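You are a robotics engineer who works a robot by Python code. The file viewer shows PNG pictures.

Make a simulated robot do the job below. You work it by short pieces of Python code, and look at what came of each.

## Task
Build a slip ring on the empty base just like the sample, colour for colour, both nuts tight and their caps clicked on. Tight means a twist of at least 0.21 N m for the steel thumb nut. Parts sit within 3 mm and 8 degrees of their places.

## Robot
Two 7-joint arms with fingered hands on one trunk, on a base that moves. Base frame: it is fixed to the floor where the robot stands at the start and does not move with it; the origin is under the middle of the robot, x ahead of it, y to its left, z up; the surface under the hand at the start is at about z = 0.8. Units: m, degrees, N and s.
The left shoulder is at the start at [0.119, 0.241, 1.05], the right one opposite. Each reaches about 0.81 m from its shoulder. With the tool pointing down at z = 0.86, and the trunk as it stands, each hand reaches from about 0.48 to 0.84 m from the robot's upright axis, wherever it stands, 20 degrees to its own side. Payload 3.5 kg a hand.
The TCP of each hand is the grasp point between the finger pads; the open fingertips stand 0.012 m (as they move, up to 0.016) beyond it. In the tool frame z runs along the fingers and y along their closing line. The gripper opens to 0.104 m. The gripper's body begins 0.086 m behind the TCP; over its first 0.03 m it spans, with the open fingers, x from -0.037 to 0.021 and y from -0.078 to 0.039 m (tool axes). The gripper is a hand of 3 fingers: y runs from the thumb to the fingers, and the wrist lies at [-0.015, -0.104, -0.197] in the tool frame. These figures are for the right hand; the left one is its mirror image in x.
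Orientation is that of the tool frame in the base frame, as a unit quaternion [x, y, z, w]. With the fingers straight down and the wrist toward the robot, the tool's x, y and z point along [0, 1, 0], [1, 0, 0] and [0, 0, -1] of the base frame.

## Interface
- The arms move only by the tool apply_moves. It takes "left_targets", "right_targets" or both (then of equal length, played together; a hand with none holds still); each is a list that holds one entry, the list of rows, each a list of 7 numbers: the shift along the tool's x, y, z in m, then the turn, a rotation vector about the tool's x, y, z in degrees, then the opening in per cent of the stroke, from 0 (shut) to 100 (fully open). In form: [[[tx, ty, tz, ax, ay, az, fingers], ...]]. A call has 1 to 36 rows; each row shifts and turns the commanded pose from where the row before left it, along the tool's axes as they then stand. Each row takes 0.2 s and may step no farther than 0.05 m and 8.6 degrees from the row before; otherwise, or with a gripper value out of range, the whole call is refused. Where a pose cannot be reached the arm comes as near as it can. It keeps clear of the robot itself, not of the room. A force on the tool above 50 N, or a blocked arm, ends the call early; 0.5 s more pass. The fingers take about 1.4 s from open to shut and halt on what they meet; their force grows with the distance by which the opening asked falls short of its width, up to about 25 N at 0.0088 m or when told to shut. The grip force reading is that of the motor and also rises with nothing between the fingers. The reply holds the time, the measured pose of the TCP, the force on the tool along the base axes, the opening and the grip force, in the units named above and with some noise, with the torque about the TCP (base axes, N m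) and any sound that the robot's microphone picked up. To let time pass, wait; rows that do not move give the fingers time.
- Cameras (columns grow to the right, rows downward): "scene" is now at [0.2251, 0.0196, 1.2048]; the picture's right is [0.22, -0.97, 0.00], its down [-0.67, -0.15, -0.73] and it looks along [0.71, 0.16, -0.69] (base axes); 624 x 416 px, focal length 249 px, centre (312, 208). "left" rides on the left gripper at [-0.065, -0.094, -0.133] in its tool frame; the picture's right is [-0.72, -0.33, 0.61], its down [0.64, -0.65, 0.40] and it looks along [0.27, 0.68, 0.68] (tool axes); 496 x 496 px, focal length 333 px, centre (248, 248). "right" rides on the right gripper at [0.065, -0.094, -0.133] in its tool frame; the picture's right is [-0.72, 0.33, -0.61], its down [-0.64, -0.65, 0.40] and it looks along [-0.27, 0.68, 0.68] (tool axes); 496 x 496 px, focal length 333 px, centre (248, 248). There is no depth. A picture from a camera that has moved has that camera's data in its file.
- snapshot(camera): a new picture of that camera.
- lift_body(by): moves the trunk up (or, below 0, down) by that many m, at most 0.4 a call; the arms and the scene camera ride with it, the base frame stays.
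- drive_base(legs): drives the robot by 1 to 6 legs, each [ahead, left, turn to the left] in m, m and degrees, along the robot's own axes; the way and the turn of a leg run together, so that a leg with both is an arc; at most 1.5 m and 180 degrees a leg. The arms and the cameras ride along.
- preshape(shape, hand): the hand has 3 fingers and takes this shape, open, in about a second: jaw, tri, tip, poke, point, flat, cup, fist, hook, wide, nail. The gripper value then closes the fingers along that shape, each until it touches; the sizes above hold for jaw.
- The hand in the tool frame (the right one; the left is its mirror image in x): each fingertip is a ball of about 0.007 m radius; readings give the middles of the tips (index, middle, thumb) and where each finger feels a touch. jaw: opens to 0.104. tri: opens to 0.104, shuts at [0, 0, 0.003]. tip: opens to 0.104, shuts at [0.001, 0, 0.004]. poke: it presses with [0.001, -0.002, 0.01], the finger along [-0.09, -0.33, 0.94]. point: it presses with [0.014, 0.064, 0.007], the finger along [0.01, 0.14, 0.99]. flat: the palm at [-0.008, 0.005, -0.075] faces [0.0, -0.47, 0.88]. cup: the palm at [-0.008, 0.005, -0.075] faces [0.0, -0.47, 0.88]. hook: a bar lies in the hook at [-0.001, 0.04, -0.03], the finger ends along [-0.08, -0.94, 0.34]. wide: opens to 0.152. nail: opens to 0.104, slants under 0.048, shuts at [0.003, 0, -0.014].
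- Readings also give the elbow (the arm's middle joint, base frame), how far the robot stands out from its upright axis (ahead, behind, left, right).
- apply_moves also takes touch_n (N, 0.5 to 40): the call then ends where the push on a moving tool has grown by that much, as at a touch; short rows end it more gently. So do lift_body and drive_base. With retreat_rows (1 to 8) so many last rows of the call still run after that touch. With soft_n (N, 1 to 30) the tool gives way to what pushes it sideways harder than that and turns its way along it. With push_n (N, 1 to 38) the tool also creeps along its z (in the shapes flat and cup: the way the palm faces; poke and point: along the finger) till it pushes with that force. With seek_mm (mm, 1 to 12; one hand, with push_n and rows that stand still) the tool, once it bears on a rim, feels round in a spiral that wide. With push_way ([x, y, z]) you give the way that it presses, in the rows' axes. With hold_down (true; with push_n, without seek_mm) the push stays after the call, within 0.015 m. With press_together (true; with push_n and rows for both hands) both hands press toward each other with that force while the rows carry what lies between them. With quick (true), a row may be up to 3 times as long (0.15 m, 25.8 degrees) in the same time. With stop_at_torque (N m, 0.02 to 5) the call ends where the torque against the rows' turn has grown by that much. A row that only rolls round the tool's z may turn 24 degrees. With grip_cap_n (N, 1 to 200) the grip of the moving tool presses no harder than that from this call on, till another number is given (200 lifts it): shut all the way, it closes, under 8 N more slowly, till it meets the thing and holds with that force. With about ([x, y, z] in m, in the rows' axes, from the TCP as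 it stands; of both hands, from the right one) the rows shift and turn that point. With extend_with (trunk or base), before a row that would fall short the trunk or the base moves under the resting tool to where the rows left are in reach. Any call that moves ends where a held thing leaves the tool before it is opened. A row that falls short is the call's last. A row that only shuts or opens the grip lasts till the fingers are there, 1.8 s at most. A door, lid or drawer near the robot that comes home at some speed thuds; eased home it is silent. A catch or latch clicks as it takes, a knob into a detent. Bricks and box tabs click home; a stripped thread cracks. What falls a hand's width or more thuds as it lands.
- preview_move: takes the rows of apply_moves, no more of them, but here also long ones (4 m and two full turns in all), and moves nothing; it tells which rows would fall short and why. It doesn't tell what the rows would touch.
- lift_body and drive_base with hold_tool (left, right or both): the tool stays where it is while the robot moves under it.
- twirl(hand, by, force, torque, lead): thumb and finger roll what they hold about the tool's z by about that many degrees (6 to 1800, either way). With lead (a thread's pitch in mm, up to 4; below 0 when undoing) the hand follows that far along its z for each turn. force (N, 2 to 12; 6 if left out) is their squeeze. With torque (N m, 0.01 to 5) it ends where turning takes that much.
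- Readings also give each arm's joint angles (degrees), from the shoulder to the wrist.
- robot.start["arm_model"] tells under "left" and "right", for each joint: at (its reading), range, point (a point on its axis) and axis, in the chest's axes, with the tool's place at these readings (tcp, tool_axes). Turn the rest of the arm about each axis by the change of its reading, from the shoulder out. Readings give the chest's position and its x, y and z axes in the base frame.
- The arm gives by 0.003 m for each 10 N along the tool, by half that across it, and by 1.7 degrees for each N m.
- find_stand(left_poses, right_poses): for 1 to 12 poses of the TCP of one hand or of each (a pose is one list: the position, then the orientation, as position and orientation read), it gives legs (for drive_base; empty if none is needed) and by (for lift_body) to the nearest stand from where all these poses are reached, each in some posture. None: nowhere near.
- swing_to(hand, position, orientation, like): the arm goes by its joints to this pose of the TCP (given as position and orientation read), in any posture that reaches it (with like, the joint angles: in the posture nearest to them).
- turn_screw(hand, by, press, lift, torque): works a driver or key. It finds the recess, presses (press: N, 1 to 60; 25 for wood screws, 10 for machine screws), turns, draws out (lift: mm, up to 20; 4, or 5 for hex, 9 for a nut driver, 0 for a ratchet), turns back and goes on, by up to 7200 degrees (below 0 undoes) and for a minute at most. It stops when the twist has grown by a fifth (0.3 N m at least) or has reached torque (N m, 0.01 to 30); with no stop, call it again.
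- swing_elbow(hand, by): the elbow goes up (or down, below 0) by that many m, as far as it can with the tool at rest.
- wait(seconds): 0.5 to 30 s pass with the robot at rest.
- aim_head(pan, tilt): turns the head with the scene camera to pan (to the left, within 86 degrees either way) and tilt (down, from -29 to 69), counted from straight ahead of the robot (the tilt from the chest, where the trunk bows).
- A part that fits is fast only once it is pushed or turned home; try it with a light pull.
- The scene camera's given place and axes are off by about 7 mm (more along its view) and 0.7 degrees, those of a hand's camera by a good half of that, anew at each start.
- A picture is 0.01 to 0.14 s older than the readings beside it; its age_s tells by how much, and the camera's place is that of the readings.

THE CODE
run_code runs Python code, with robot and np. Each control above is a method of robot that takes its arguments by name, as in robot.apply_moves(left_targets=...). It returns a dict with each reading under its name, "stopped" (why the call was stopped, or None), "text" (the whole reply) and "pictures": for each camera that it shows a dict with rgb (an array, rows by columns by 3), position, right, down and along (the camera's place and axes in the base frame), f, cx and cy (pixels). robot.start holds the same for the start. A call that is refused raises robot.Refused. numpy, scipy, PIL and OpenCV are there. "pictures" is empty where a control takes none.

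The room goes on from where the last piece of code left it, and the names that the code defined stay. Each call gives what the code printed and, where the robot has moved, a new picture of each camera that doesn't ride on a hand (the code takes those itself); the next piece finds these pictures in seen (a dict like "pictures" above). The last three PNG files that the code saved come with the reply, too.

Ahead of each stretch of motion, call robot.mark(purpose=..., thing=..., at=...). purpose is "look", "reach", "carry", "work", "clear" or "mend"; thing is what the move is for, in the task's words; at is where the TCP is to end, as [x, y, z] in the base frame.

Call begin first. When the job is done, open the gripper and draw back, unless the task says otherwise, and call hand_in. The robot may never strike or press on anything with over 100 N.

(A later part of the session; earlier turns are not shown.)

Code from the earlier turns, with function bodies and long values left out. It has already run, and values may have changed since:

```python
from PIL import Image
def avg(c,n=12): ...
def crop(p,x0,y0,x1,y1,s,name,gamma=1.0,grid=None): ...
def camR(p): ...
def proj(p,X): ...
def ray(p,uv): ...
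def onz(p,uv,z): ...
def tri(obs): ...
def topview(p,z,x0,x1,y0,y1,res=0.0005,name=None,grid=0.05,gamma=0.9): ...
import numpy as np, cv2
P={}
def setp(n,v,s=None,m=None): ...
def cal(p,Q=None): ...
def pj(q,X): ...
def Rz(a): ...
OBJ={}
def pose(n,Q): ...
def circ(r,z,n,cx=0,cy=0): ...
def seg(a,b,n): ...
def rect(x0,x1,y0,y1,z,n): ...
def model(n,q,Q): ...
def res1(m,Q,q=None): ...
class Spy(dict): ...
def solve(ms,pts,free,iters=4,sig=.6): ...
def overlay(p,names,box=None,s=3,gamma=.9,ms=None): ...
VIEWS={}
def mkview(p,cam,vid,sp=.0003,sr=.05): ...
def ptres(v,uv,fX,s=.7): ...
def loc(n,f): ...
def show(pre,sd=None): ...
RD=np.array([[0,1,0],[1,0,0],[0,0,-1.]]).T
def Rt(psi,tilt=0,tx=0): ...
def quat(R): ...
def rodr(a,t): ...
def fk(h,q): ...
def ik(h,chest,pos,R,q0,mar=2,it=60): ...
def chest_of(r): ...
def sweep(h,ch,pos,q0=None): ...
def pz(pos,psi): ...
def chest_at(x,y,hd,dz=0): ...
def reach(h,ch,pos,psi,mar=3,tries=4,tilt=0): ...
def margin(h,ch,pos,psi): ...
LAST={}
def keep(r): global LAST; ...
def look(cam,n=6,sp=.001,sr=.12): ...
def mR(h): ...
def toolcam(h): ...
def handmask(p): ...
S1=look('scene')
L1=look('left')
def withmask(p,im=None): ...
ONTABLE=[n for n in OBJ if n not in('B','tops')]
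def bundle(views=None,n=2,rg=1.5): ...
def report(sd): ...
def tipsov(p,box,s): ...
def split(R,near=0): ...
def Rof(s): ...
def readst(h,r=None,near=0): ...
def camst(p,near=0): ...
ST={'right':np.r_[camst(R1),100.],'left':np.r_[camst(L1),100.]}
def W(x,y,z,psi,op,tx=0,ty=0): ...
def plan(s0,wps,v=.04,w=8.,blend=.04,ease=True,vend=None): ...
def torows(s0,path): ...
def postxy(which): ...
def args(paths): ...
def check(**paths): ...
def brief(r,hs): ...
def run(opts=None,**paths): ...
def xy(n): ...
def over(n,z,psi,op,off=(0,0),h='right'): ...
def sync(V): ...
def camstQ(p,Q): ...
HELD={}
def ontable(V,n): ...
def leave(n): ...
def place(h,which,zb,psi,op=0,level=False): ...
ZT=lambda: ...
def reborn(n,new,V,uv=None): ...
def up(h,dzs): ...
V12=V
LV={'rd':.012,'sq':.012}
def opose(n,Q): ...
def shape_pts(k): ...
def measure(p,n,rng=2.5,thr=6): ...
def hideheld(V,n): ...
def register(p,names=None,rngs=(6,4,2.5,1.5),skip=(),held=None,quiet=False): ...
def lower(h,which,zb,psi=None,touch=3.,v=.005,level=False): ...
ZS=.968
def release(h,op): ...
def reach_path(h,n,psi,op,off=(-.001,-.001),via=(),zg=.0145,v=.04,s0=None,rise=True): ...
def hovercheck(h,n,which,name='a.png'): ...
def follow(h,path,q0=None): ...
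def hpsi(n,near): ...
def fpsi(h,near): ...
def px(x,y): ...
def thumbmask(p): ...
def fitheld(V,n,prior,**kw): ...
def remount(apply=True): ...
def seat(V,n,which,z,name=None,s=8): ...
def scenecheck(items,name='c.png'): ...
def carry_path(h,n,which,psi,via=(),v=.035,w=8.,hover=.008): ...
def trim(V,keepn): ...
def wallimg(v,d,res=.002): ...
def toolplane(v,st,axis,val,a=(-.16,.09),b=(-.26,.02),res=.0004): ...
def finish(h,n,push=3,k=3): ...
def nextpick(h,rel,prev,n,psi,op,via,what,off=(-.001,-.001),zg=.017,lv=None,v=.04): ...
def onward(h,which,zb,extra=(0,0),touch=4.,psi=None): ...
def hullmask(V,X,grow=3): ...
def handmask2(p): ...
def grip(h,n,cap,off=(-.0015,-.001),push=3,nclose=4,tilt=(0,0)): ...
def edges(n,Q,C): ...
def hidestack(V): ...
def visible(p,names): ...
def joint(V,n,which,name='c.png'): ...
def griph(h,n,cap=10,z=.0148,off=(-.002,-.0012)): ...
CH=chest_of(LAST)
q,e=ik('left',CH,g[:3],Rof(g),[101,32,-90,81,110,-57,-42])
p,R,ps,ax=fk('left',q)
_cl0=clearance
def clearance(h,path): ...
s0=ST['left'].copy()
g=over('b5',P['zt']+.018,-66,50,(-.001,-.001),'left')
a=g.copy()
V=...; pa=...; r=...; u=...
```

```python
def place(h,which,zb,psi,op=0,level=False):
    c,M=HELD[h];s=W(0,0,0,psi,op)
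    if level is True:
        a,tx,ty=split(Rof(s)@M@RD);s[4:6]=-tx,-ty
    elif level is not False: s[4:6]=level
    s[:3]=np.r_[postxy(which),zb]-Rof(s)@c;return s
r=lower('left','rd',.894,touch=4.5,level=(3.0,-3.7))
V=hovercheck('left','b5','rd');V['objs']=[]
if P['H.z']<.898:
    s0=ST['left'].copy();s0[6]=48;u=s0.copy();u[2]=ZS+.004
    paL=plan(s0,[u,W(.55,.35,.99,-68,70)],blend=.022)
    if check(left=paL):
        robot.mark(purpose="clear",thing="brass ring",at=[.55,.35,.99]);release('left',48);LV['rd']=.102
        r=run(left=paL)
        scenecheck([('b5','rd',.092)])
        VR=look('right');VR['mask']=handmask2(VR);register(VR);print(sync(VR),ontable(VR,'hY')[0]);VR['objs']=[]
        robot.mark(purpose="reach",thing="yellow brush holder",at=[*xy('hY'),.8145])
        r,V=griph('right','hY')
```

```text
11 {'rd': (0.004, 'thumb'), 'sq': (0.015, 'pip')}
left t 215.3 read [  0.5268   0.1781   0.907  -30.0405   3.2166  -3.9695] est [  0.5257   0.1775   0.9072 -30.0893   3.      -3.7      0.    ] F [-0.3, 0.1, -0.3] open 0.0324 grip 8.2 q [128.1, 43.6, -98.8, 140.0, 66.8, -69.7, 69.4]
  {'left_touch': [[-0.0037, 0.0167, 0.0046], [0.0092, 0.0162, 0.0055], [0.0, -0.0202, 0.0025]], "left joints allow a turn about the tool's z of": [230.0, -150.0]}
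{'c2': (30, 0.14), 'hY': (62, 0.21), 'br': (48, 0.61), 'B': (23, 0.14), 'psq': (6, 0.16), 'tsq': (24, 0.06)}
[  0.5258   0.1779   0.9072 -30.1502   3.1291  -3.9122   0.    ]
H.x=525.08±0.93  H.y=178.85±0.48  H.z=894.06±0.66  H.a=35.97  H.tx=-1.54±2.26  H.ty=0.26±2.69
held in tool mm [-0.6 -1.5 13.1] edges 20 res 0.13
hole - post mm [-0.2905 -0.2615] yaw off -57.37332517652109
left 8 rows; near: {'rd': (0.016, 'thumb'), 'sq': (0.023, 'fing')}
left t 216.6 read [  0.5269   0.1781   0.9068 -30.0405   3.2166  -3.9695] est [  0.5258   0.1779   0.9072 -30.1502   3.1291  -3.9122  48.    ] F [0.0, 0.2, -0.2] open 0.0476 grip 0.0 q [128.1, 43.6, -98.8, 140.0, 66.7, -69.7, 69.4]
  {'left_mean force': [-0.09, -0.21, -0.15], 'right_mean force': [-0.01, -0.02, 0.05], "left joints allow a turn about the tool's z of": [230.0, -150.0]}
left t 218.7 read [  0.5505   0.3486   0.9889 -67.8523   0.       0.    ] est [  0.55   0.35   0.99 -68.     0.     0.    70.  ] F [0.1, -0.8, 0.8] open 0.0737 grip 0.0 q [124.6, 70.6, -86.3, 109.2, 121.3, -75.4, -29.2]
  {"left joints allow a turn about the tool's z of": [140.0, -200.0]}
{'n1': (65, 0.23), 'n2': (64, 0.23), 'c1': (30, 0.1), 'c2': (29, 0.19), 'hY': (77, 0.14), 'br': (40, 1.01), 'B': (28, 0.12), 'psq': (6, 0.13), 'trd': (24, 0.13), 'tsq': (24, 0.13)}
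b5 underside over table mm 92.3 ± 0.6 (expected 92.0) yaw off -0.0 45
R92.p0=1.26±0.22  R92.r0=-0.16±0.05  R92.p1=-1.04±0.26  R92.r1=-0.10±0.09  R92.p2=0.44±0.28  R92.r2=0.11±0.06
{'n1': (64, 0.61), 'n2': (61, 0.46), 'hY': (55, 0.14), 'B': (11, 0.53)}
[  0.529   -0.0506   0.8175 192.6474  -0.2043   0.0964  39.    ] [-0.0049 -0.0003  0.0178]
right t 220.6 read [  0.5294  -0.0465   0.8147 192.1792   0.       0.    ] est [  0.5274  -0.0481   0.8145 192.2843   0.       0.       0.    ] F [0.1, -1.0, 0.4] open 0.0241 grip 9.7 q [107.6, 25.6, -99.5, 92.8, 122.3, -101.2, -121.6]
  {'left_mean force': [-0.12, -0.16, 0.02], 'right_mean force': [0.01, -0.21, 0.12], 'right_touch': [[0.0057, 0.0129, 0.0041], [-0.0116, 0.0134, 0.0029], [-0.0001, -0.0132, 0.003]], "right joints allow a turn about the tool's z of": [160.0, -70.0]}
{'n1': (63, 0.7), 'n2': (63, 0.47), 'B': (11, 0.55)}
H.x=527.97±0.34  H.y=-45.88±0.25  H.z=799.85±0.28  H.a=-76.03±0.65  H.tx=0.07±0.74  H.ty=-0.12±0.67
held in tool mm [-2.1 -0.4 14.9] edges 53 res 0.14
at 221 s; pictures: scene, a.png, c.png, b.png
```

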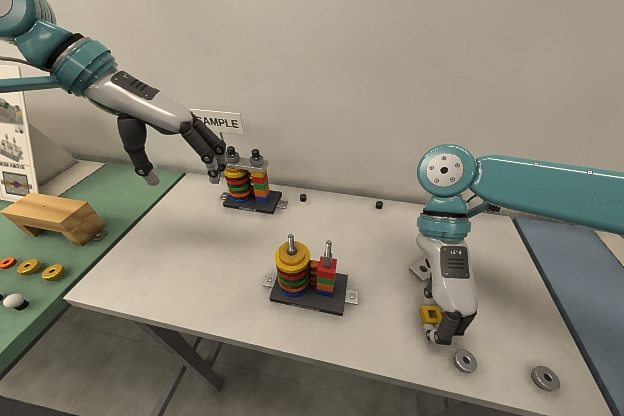

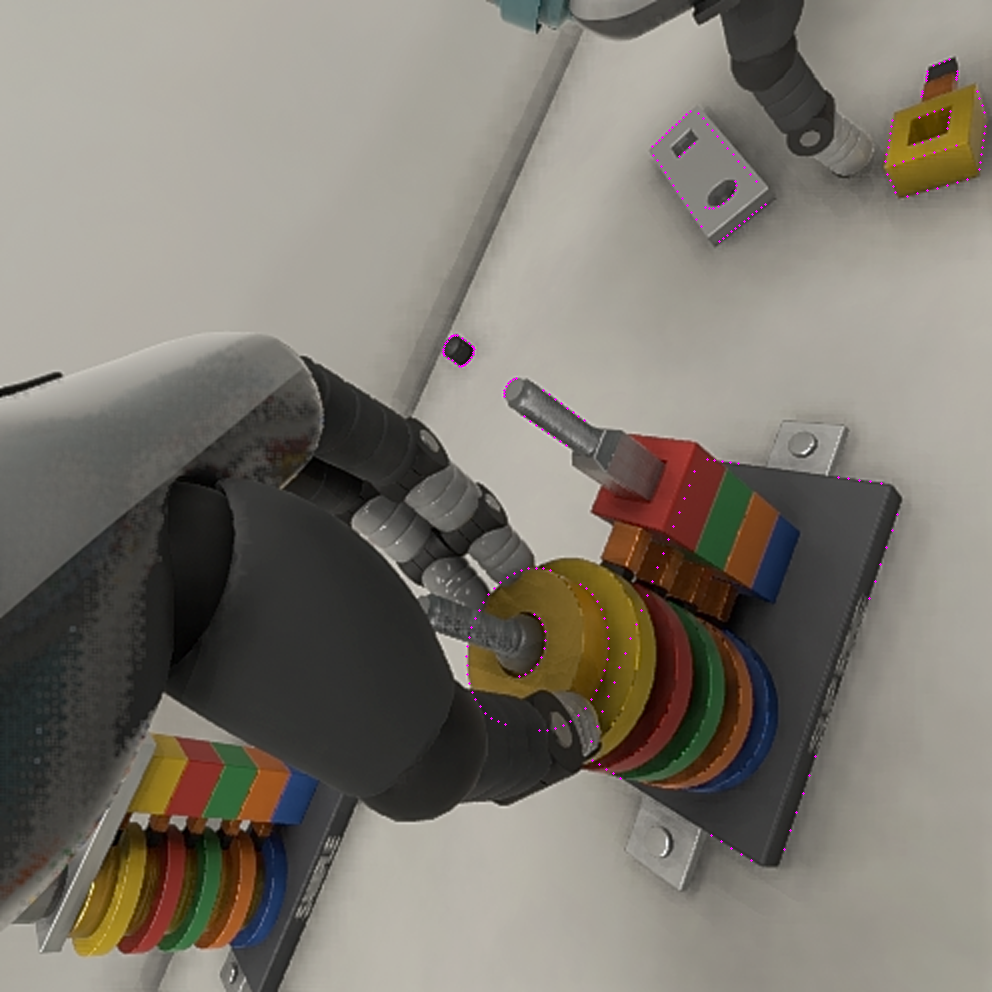

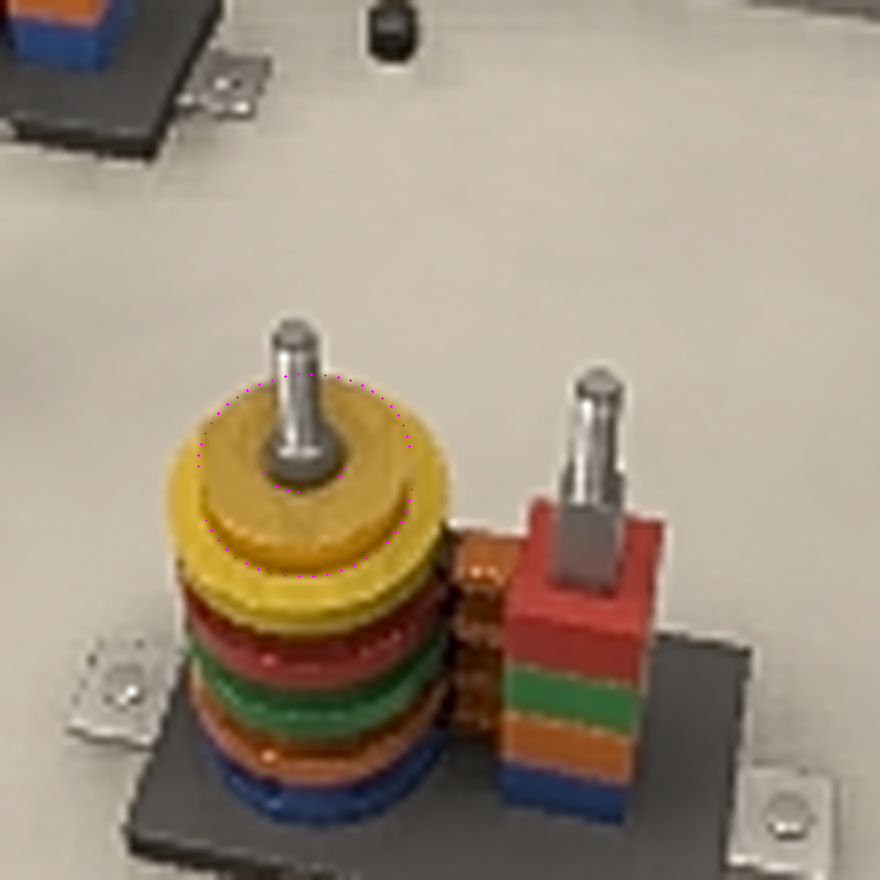

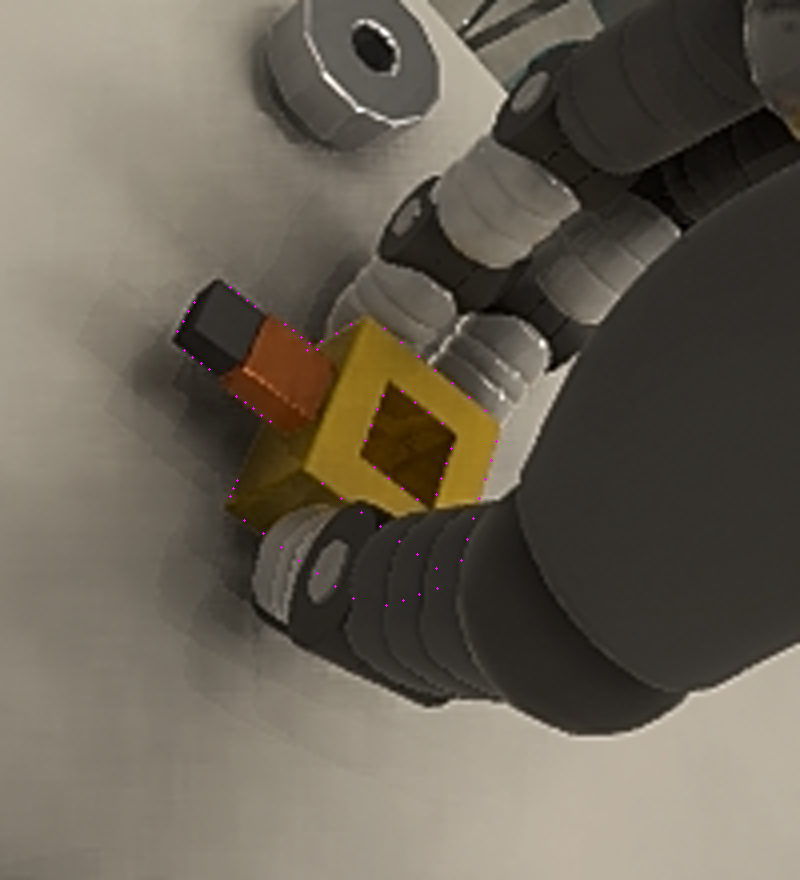

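```python
psi=fpsi('right',3);print(psi)
pa,tgt=carry_path('right','hY','sq',psi,via=[W(.545,.02,.955,110,0),W(.54,.075,.975,50,0)],w=8.2)
if check(right=pa):
    leave('hY');robot.mark(purpose="carry",thing="yellow brush holder onto the square post",at=[tgt[0],tgt[1],.901])
    r=run(right=pa);V=hovercheck('right','hY','sq')
```

```text
1.5077173257141254
right 29 rows; near: {'sq': (0.014, 'thumb')}
right t 226.8 read [ 0.5306  0.1259  0.961   1.4587  0.4082 -0.2379] est [0.5289 0.1273 0.9606 1.5077 0.     0.     0.    ] F [-0.4, -0.6, 0.3] open 0.0219 grip 9.5 q [147.1, 5.3, -102.5, 115.1, 88.3, -78.0, 110.9]
  {'right_touch': [[0.0056, 0.0132, 0.0037], [-0.0109, 0.013, 0.0032], [-0.0004, -0.0125, 0.0027]], "right joints allow a turn about the tool's z of": [100.0, -240.0]}
{'c1': (30, 0.13), 'B': (15, 0.08), 'psq': (6, 0.13), 'trd': (25, 0.25), 'tsq': (5, 0.03)}
[ 0.5298  0.1263  0.961   1.451   0.3952 -0.4709  0.    ]
H.x=529.01±0.54  H.y=124.28±0.34  H.z=946.03±0.52  H.a=93.51±0.68  H.tx=-1.20±0.89  H.ty=0.28±0.87
held in tool mm [-2.1 -0.9 14.9] edges 52 res 0.11
hole - post mm [ 0.4912 -0.8632] yaw off 0.16908619517096213
at 227 s; pictures: scene, a.png
```

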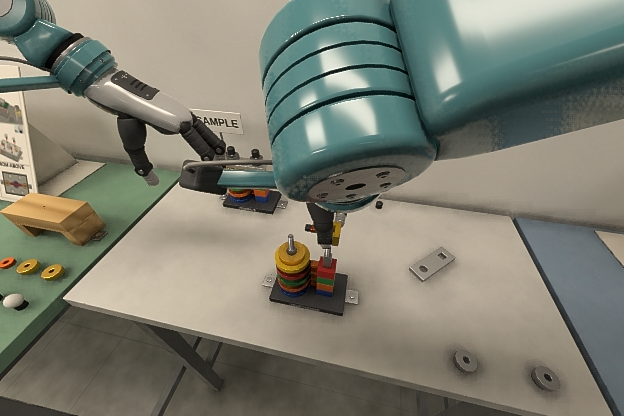

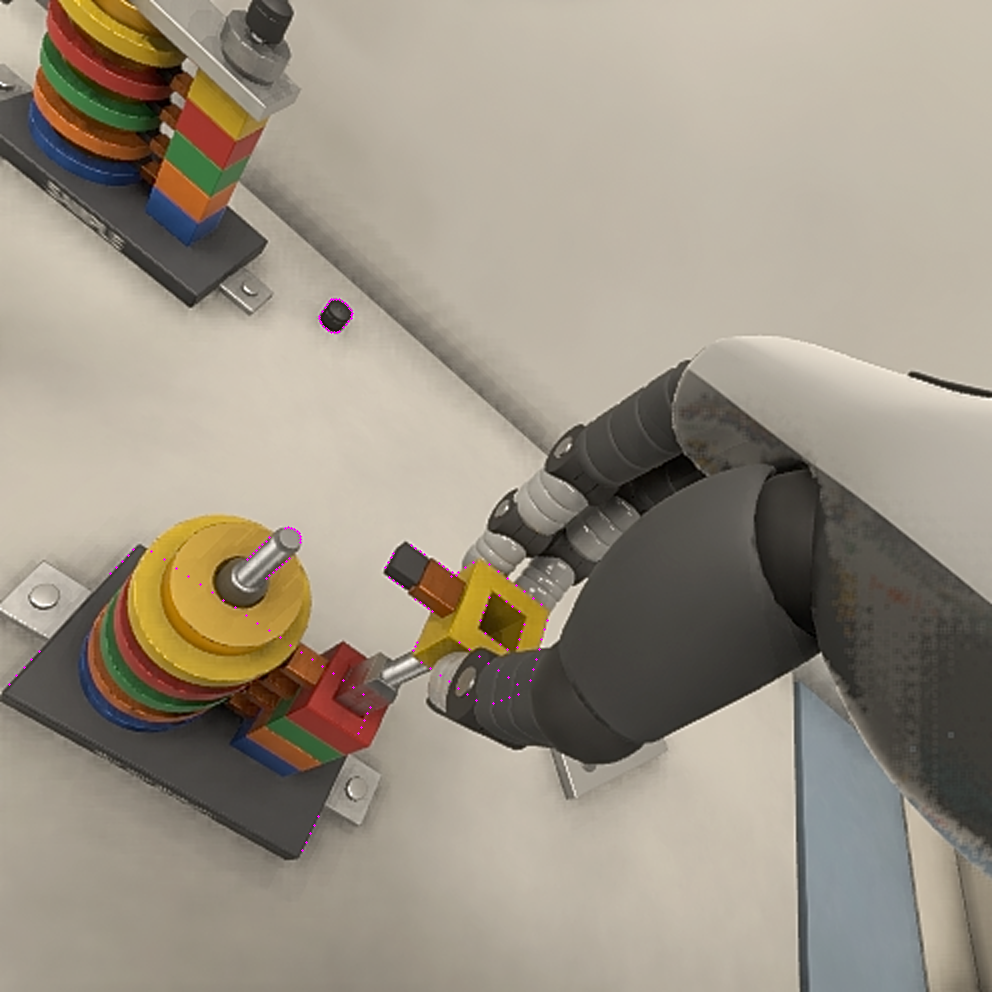

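```python
r=lower('right','sq',.886,psi=fpsi('right',3),touch=4.5)
V=hovercheck('right','hY','sq');V['objs']=[]
def around(v,n,pad=14,size=520):
    q=cal(v);t,M=pose(n,P);u=pj(q,shape_pts(OBJ[n])@M.T+t);c=(u.min(0)+u.max(0))/2;R_=(u.max(0)-u.min(0)).max()/2+pad
    x0,y0=int(max(c[0]-R_,0)),int(max(c[1]-R_,0));x1,y1=int(x0+2*R_),int(y0+2*R_);s=size/(2*R_)
    im=overlay(v,[n],(x0,y0,x1,y1),s,.8);o=np.zeros((size,size,3),np.uint8);im=im[:size,:size];o[:im.shape[0],:im.shape[1]]=im;return o
ims=[around(VIEWS[k],'br') for k in('R14','R50','R72','L79','R3','R60')]
Image.fromarray(np.vstack([np.hstack(ims[:3]),np.hstack(ims[3:])])).save('b.png')
```

```text
13 {'sq': (0.003, 'thumb')}
right t 229.8 read [0.5304 0.1274 0.9017 1.4587 0.2421 0.0841] est [0.5294 0.1273 0.9009 1.2779 0.     0.     0.    ] F [-0.2, -1.2, 0.1] open 0.0219 grip 9.8 q [141.2, 2.3, -107.8, 117.8, 80.1, -75.6, 118.2]
  {'right_touch': [[0.0058, 0.0133, 0.0038], [-0.0106, 0.0134, 0.0031], [0.0007, -0.0135, 0.0037]], "right joints allow a turn about the tool's z of": [100.0, -250.0]}
{'c1': (30, 0.12), 'B': (15, 0.13), 'trd': (25, 0.12)}
[0.5299 0.1267 0.9014 1.5305 0.1981 0.0434 0.    ]
H.x=528.71±0.57  H.y=125.06±0.34  H.z=886.56±0.58  H.a=92.03±0.78  H.tx=-1.48±1.00  H.ty=0.30±1.04
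held in tool mm [-1.7 -1.2 14.8] edges 43 res 0.13
hole - post mm [ 0.1956 -0.0784] yaw off -1.3131672272604078
at 230 s; pictures: scene, a.png, b.png
```

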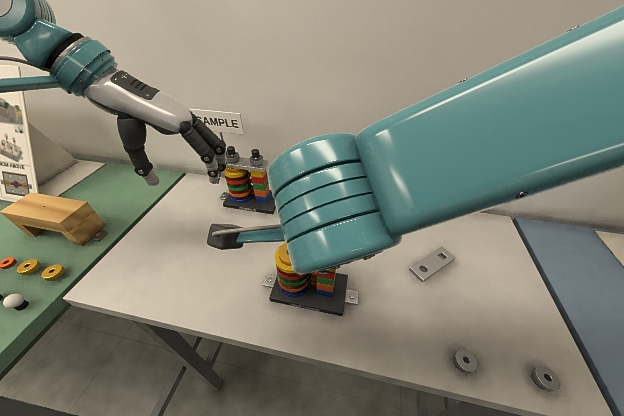

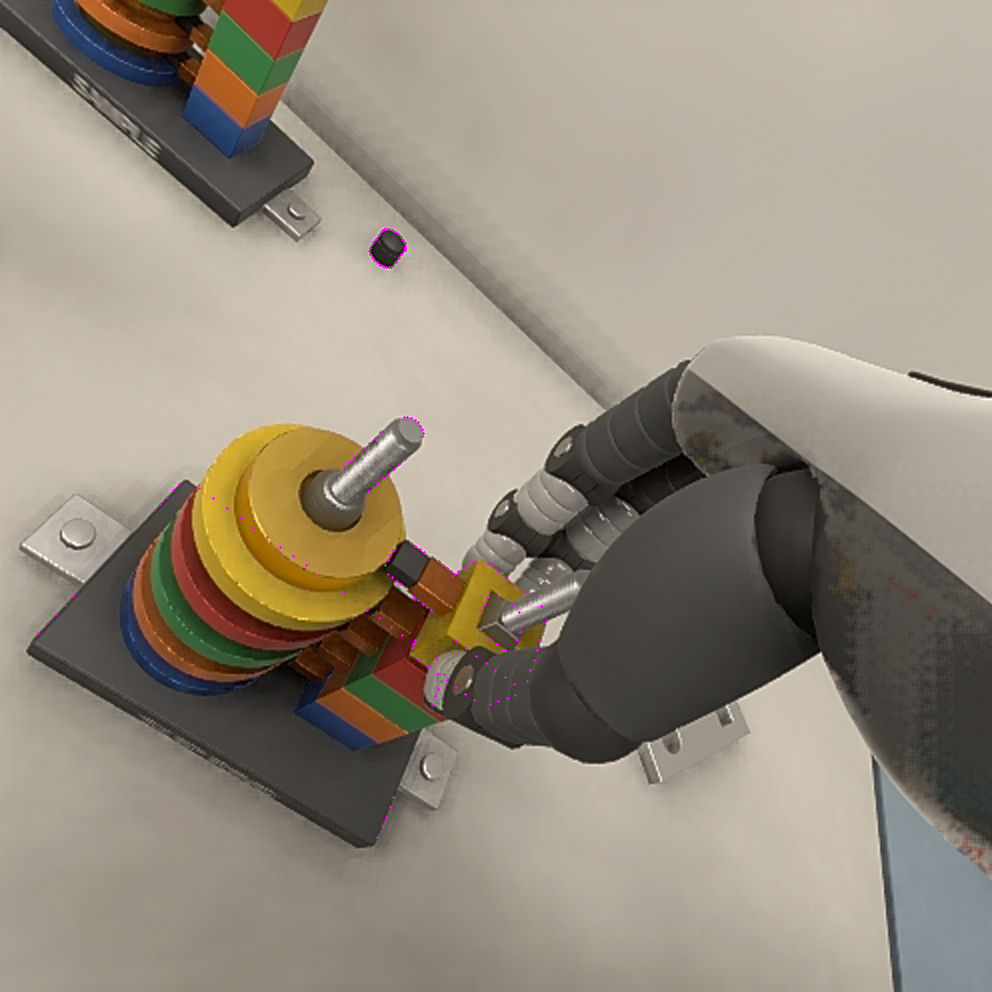

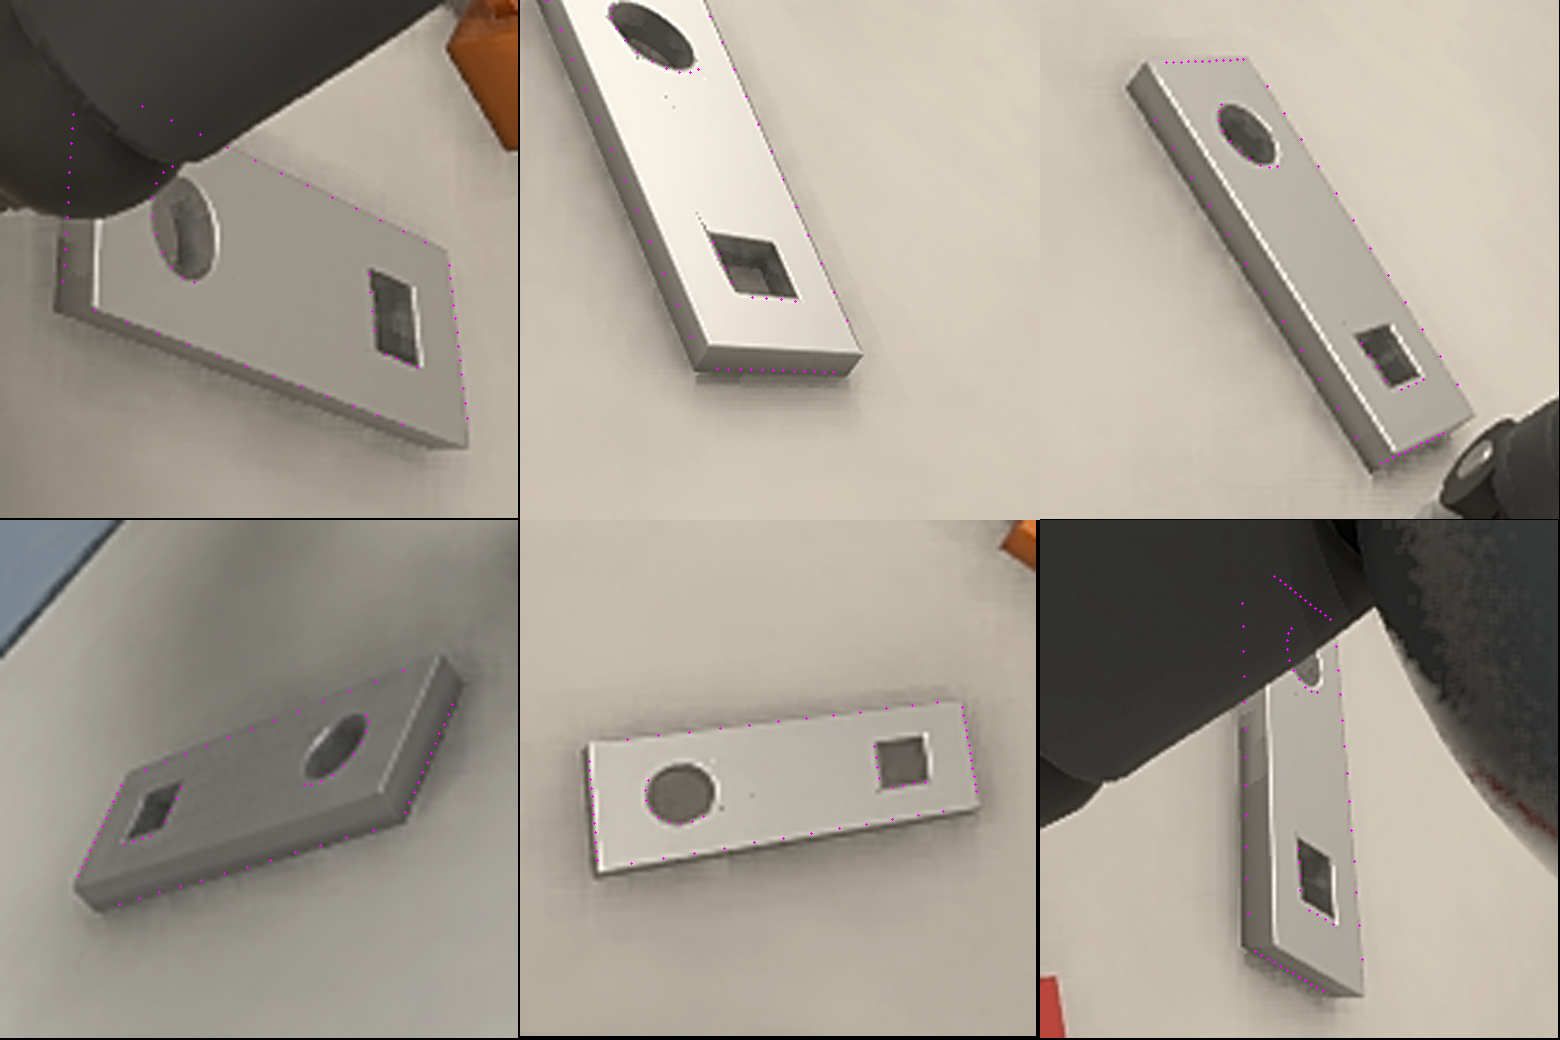

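```python
def tile2px(v,n,pt,pad=14,size=520):
    q=cal(v);t,M=pose(n,P);u=pj(q,shape_pts(OBJ[n])@M.T+t);c=(u.min(0)+u.max(0))/2;R_=(u.max(0)-u.min(0)).max()/2+pad
    x0,y0=int(max(c[0]-R_,0)),int(max(c[1]-R_,0));s=size/(2*R_);return np.array([x0+pt[0]/s-.5,y0+pt[1]/s-.5])
L={'R14':[(97,309,1),(467,446,1),(446,252,1),(56,312,0)],'R50':[(187,345,1),(342,355,1),(175,371,0),(327,376,0)],
'R72':[(106,62,1),(207,57,1),(355,454,1),(434,415,1),(86,88,0),(333,472,0)],'L79':[(442,134,1),(379,273,1),(75,366,1),(127,252,1),(463,158,0),(405,300,0),(99,391,0)],'R60':[(235,423,1),(323,475,1),(202,425,0)]}
bp=[]
for k,ls in L.items():
    for x,y,top in ls:
        uv=tile2px(VIEWS[k],'br',(x,y))
        fs=[ptres(k,uv,loc('br',lambda Q,sx=sx,sy=sy,top=top:(sx*Q['bridge.a'],sy*Q['bridge.b'],top*Q['bridge.h']))) for sx in(1,-1) for sy in(1,-1)]
        bp.append(min(fs,key=lambda f:np.linalg.norm(f(P))))
sd=solve([],bp,lambda k:k.split('.')[0] in('br','bridge'),4);show(['br','bridge'],sd);print(np.round([np.linalg.norm(f(P))*.7 for f in bp],1))
P['bridge.r']=.0077;P['bridge.s']=.0066
vs=[VIEWS[k] for k in('R14','R50','R72','L79','R3','R60','R0','R43','R18','L25') if k in VIEWS]
for it in range(2): sd=solve([measure(v,'br',1.2) for v in vs],bp,lambda k:k.split('.')[0] in('br','bridge'),3)
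show(['br','bridge'],sd)
ims=[around(VIEWS[k],'br') for k in('R14','R50','R72','L79','R3','R60')]
Image.fromarray(np.vstack([np.hstack(ims[:3]),np.hstack(ims[3:])])).save('b.png')
```

```text
bridge.a=45.64±0.12  bridge.b=15.79±0.12  bridge.h=7.57±0.15  bridge.r=8.27  bridge.s=7.37  br.x=638.23±0.11  br.y=-58.23±0.14  br.a=137.54±0.14
[0.6 0.7 0.2 0.3 0.4 0.6 0.5 0.8 0.1 0.2 0.4 0.4 0.2 0.7 0.5 0.5 0.5 0.7 1.5 0.5 0.2 0.9 0.6 0.6]
bridge.a=45.74±0.07  bridge.b=15.81±0.05  bridge.h=7.79±0.07  bridge.r=7.54±0.08  bridge.s=6.51±0.09  br.x=638.21±0.04  br.y=-58.39±0.05  br.a=137.45±0.08
at 230 s; pictures: b.png
```

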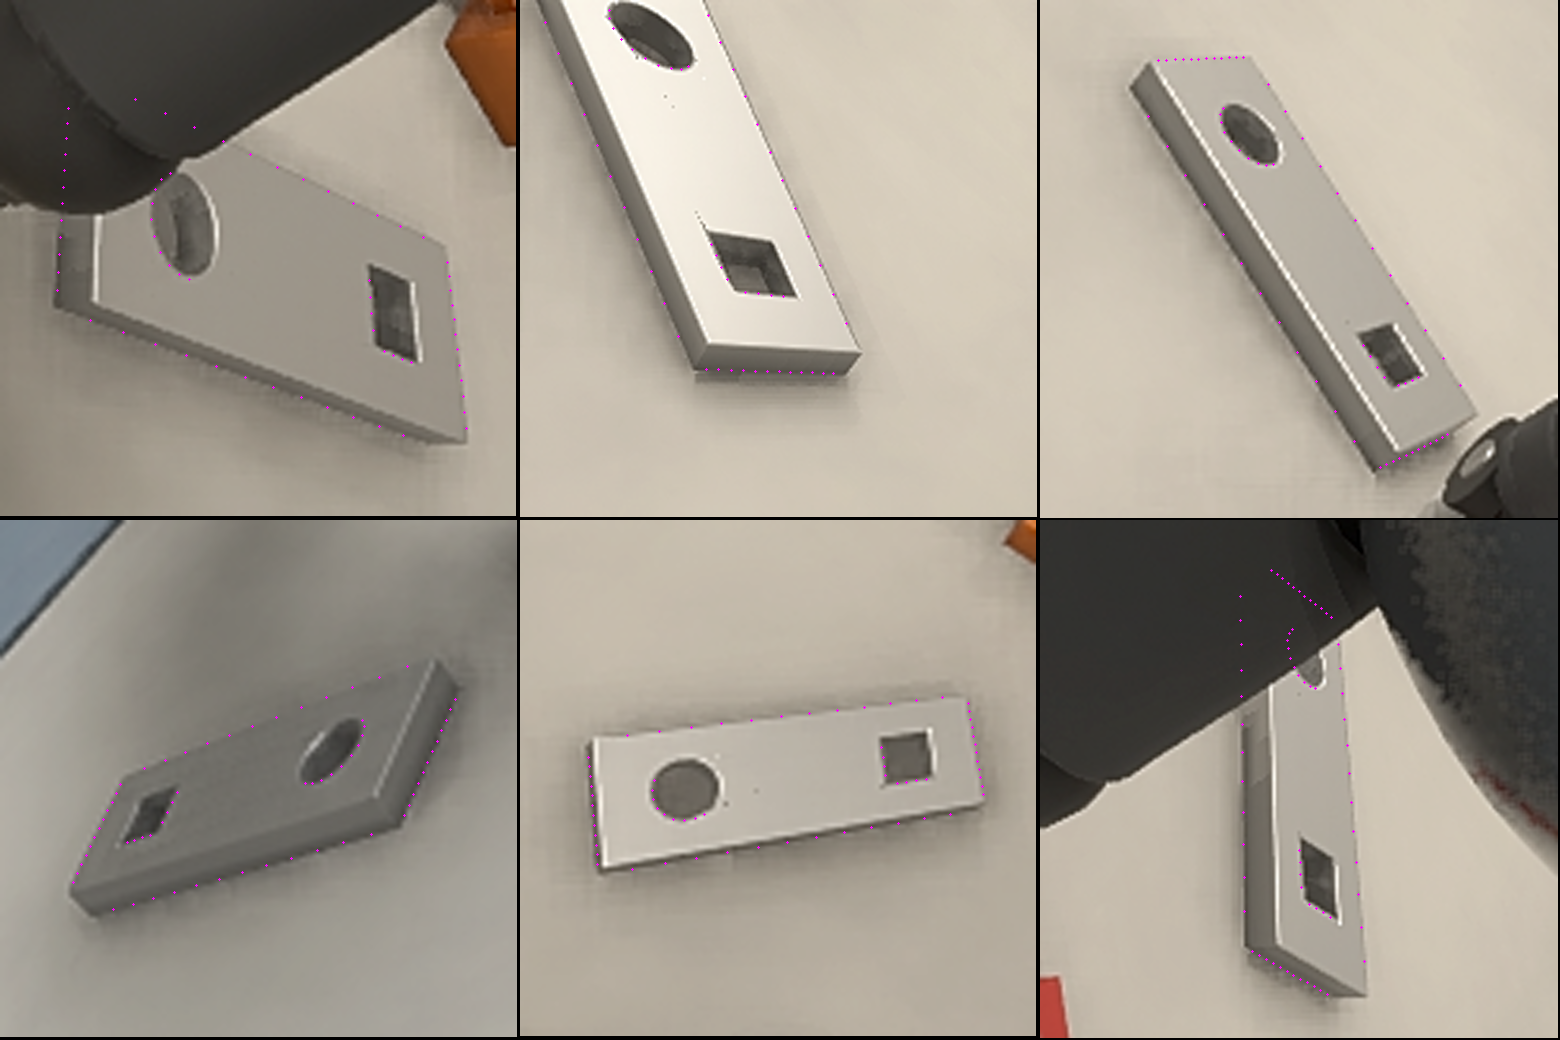

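```python
def shape_pts(k):
    if k=='holder': a=.0132;return np.array([[x,y,z] for x in(-a,.036) for y in(-a,a) for z in(0,.018)])
    if k=='bridge': return np.array([[x,y,z] for x in(-.046,.046) for y in(-.016,.016) for z in(0,.008)])
    return np.vstack([circ(P[k+'.R'],z,24)[0] for z in(0,P[k+'.h']+.0005)])
V=nextpick('right',36,'yellow brush holder','br',hpsi('br',45),44,[W(.575,.045,.962,22,41)],'bridge plate',off=(-.0012,-.001),zg=.018,lv=('sq',.102))
scenecheck([('hY','sq',.084)])
```

```text
right 11 rows; near: {'sq': (0.008, 'thumb')}
right t 231.1 read [0.5305 0.1276 0.9018 1.4587 0.2421 0.0841] est [ 0.5299  0.1267  0.9014  1.5305  0.1981  0.0434 36.    ] F [-0.4, -0.2, -0.9] open 0.0346 grip 0.0 q [141.2, 2.3, -107.8, 117.8, 80.1, -75.6, 118.3]
  {'left_mean force': [-0.27, 0.07, 0.29], 'right_mean force': [-0.04, -0.21, -0.19], "right joints allow a turn about the tool's z of": [100.0, -250.0]}
right t 233.7 read [ 0.6368 -0.056   0.8182 47.2912 -0.5338  0.2087] est [ 0.638  -0.0568  0.8177 47.4466  0.      0.     44.    ] F [0.3, -0.4, -0.2] open 0.0436 grip 0.0 q [122.8, 49.4, -117.5, 114.8, 76.6, -38.3, 28.0]
  {"right joints allow a turn about the tool's z of": [150.0, -180.0]}
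R96.p0=-0.17±0.29  R96.r0=0.14±0.07  R96.p1=0.95±0.21  R96.r1=-0.10±0.07  R96.p2=-1.63±0.39  R96.r2=-0.09±0.04
{'c1': (30, 0.24), 'br': (29, 0.16), 'B': (12, 0.23)}
[ 0.6362 -0.0546  0.8173 47.2369 -0.3411  0.0819 44.    ] [-0.004  -0.0013  0.0175]
{'n1': (66, 0.26), 'n2': (64, 0.25), 'c1': (30, 0.15), 'c2': (29, 0.23), 'br': (66, 0.25), 'B': (28, 0.14), 'trd': (24, 0.14), 'tsq': (24, 0.14)}
hY underside over table mm 84.2 ± 0.8 (expected 84.0) yaw off -1.0 50
at 234 s; pictures: scene, b.png, c.png
```

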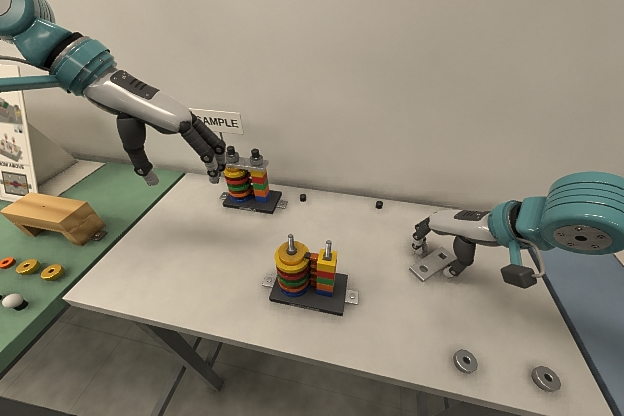

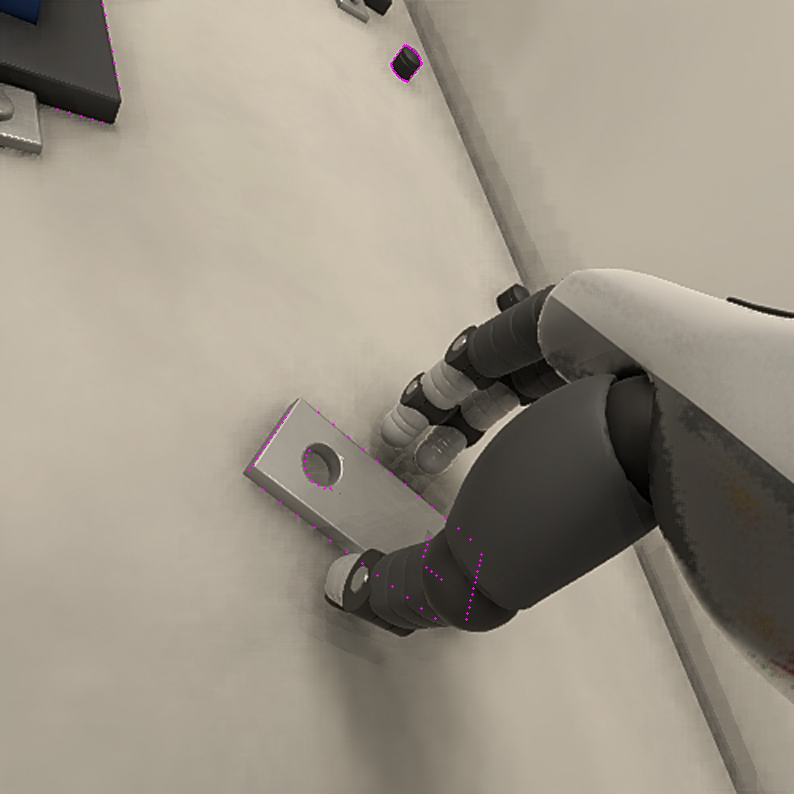

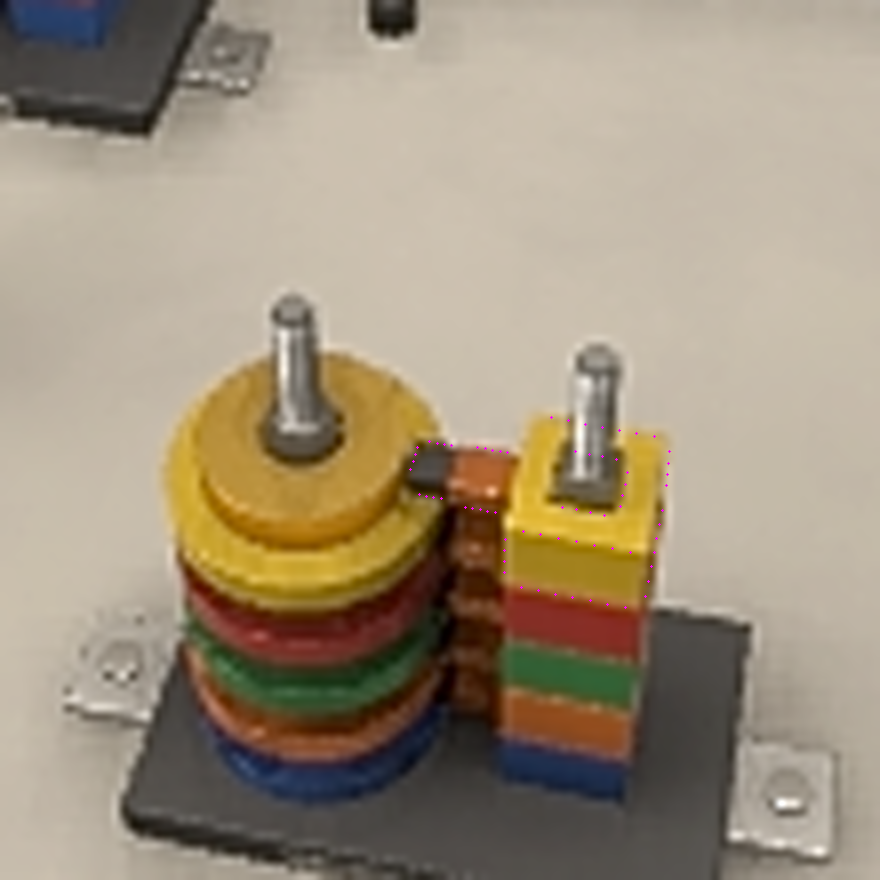

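```python
r,V=grip('right','br',6,off=(-.0012,-.001),push=4,nclose=6);print(r['right_fingertips'])
def postxy(which):
    t,R=pose('B',P);return (t+R@[0,P['post.o']+{'rd':1,'sq':-1,'mid':0}[which]*P['post.d']/2,0])[:2]
if r['right_gripper_force']>4:
    robot.mark(purpose="carry",thing="bridge plate onto both posts",at=[*postxy('mid'),.915])
    r=run(right=up('right',[.003,.006,.008,.008]))
    V=look('right');register(V,skip=('br',),held='br');print(sync(V))
    HELD['right']=fitheld(V,'br',HELD['right'],sp=(.003,.003,.001),st=4,rngs=(4,2.5,1.5))
    Image.fromarray(overlay(V,['H'],(130,200,350,420),4)).save('a.png')
```

```text
right t 236.9 read [ 0.6377 -0.0579  0.8145 47.2912  0.0835  0.2135] est [ 0.6377 -0.0579  0.8145 47.2912  0.0835  0.2135  0.    ] F [-1.1, -0.7, 4.1] open 0.026 grip 6.2 q [121.7, 49.8, -117.5, 114.3, 76.3, -37.4, 27.4]
  {'left_mean force': [0.09, -0.06, -0.02], 'right_mean force': [-0.31, -0.64, 2.45], 'right_touch': [[0.0061, 0.0141, 0.0053], [-0.011, 0.0136, 0.0052], [-0.0005, -0.0179, 0.0061]], "right joints allow a turn about the tool's z of": [150.0, -180.0]}
{'c1': (29, 0.14), 'B': (11, 0.12)}
H.x=637.82±0.34  H.y=-61.46±0.32  H.z=799.75±0.29  H.a=139.53±0.67  H.tx=0.07±0.46  H.ty=-0.07±0.49
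held in tool mm [-2.9 -2.4 14. ] edges 22 res 0.11
[[0.0066, 0.0171, 0.0046], [-0.0112, 0.0206, 0.003], [-0.0004, -0.0226, 0.0023]]
right t 238.1 read [ 0.638  -0.0582  0.8254 47.2912  0.0185  0.362 ] est [ 0.638  -0.0582  0.8254 47.2912  0.0185  0.362   0.    ] F [0.6, 0.3, -0.5] open 0.0104 grip 0.0 q [122.7, 50.3, -116.3, 114.6, 78.6, -38.9, 26.0]
STOPPED stopped in row 4 (right hand): the held thing left the tool; the commanded pose is now the measured one {"right joints allow a turn about the tool's z of": [150.0, -180.0], 'stopped in row 4 (right hand)': 'the held thing left the tool; the commanded pose is now the measured one'}
R99.p0=-0.32±0.34  R99.r0=0.00±0.10  R99.p1=-0.47±0.54  R99.r1=-0.03±0.09  R99.p2=-0.20±0.64  R99.r2=0.02±0.07
{'c1': (29, 0.12), 'B': (14, 0.12)}
[ 0.6375 -0.0581  0.8247 47.3344  0.0455  0.2329  0.    ]
H.x=634.49±0.54  H.y=-60.49±0.66  H.z=810.65±0.96  H.a=140.76±0.85  H.tx=0.86±3.24  H.ty=4.03±1.36
held in tool mm [ 0.6 -3.8 14.1] edges 22 res 0.14
at 238 s; pictures: scene, b.png, a.png
```

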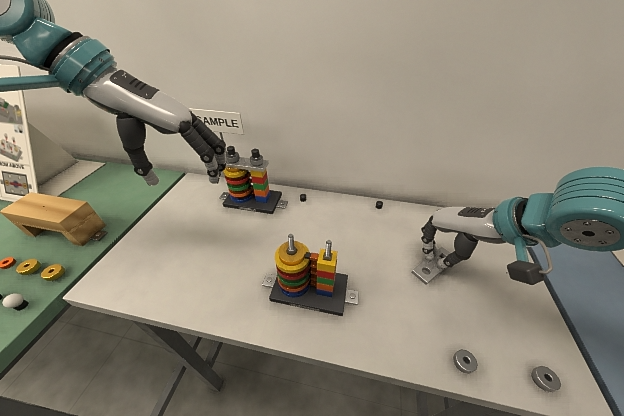

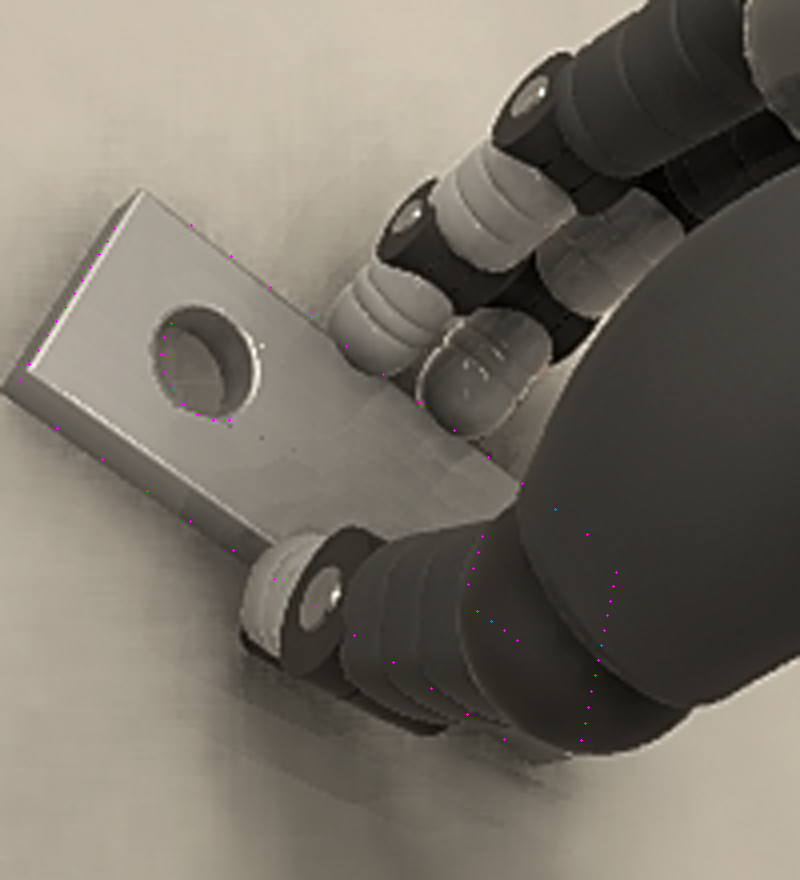

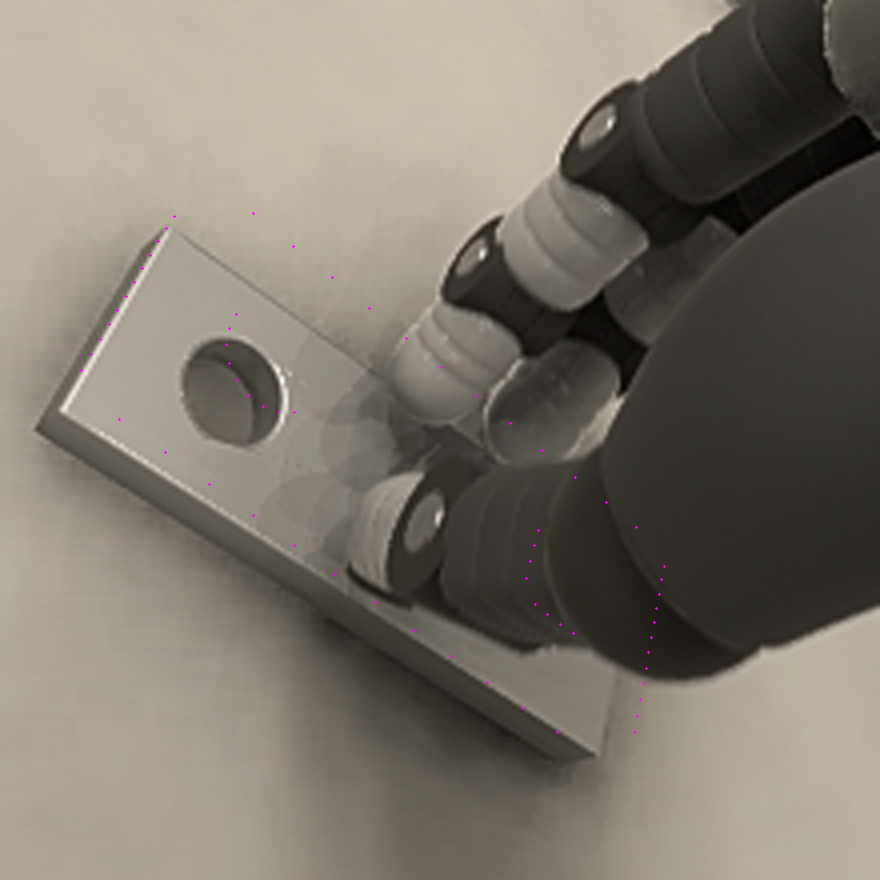

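```python
def px2(x,y): return np.array([130+x/4-.5,200+y/4-.5])
OBJ['br2']='bridge'
for k in'xya':setp('br2.'+k,P['br.'+k])
bp=[]
for x,y,top in[(172,227,1),(63,411,1),(35,430,0),(599,753,1)]:
    fs=[ptres(V['id'],px2(x,y),loc('br2',lambda Q,sx=sx,sy=sy,top=top:(sx*Q['bridge.a'],sy*Q['bridge.b'],top*Q['bridge.h']))) for sx in(1,-1) for sy in(1,-1)]
    bp.append(min(fs,key=lambda f:np.linalg.norm(f(P))))
sd=solve([],bp,lambda k:k.startswith('br2.'),4);show(['br2'],sd);print([np.round(f(P)*.7,1) for f in bp])
V['hide'].pop('held');sd=solve([measure(V,'br2',1.5)],bp,lambda k:k.startswith('br2.'),3);show(['br2'],sd)
ONTABLE.remove('br');ONTABLE.append('br2');V['objs']=[]
g=over('br2',P['zt']+.0135,hpsi('br2',45),42,(-.0012,-.001));a=g.copy();a[2]=ST['right'][2]
robot.mark(purpose="mend",thing="bridge plate",at=list(g[:3]))
m=g.copy();m[2]=.819
r=run(right=np.array([a,a,a,m,g]))
r=run(dict(push_n=4),right=np.array([ST['right']]*4));print(r['right_fingertips'])
V=look('right');register(V);print(sync(V),ontable(V,'br2')[0])
Image.fromarray(overlay(V,['br2'],(130,200,350,420),4)).save('a.png')
```

```text
br2.x=636.24±0.21  br2.y=-60.94±0.21  br2.a=141.63±0.28
[array([-0.4, -0.3]), array([-0.2,  0. ]), array([0.5, 0. ]), array([0.1, 0.2])]
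br2.x=635.85±0.10  br2.y=-60.98±0.11  br2.a=141.60±0.20
right t 239.8 read [ 0.6339 -0.0584  0.813  51.4632 -0.0325  0.2542] est [ 0.6355 -0.0595  0.8132 51.5956  0.      0.     42.    ] F [-0.5, 0.6, 0.0] open 0.0417 grip 0.0 q [120.8, 50.6, -116.4, 113.4, 81.6, -37.0, 18.4]
  {"right joints allow a turn about the tool's z of": [150.0, -180.0]}
right t 241.1 read [ 0.6354 -0.0581  0.8122 51.4632  0.0378  0.1082] est [ 0.6354 -0.0581  0.8122 51.4632  0.0378  0.1082 42.    ] F [-0.3, -0.1, 5.7] open 0.043 grip 0.1 q [120.5, 50.5, -116.3, 113.3, 81.2, -36.8, 18.6]
  {'left_mean force': [0.17, 0.03, 0.02], 'right_mean force': [-0.3, -0.49, 3.49], 'right_touch': [[0.01, 0.03, 0.0119], None, [0.0041, -0.0339, 0.0117]], "right joints allow a turn about the tool's z of": [150.0, -180.0]}
[[0.0062, 0.0294, 0.0042], [-0.0109, 0.029, 0.0048], [-0.0008, -0.03, 0.0026]]
R100.p0=-0.40±0.29  R100.r0=0.19±0.07  R100.p1=2.22±0.20  R100.r1=-0.08±0.07  R100.p2=-1.41±0.41  R100.r2=-0.16±0.04
{'c1': (29, 0.25), 'br2': (28, 0.2), 'B': (12, 0.24)}
[ 0.6351 -0.0571  0.8108 51.3769  0.1757  0.0522 42.    ] [-0.0031 -0.0026  0.011 ]
at 241 s; pictures: scene, a.png
```

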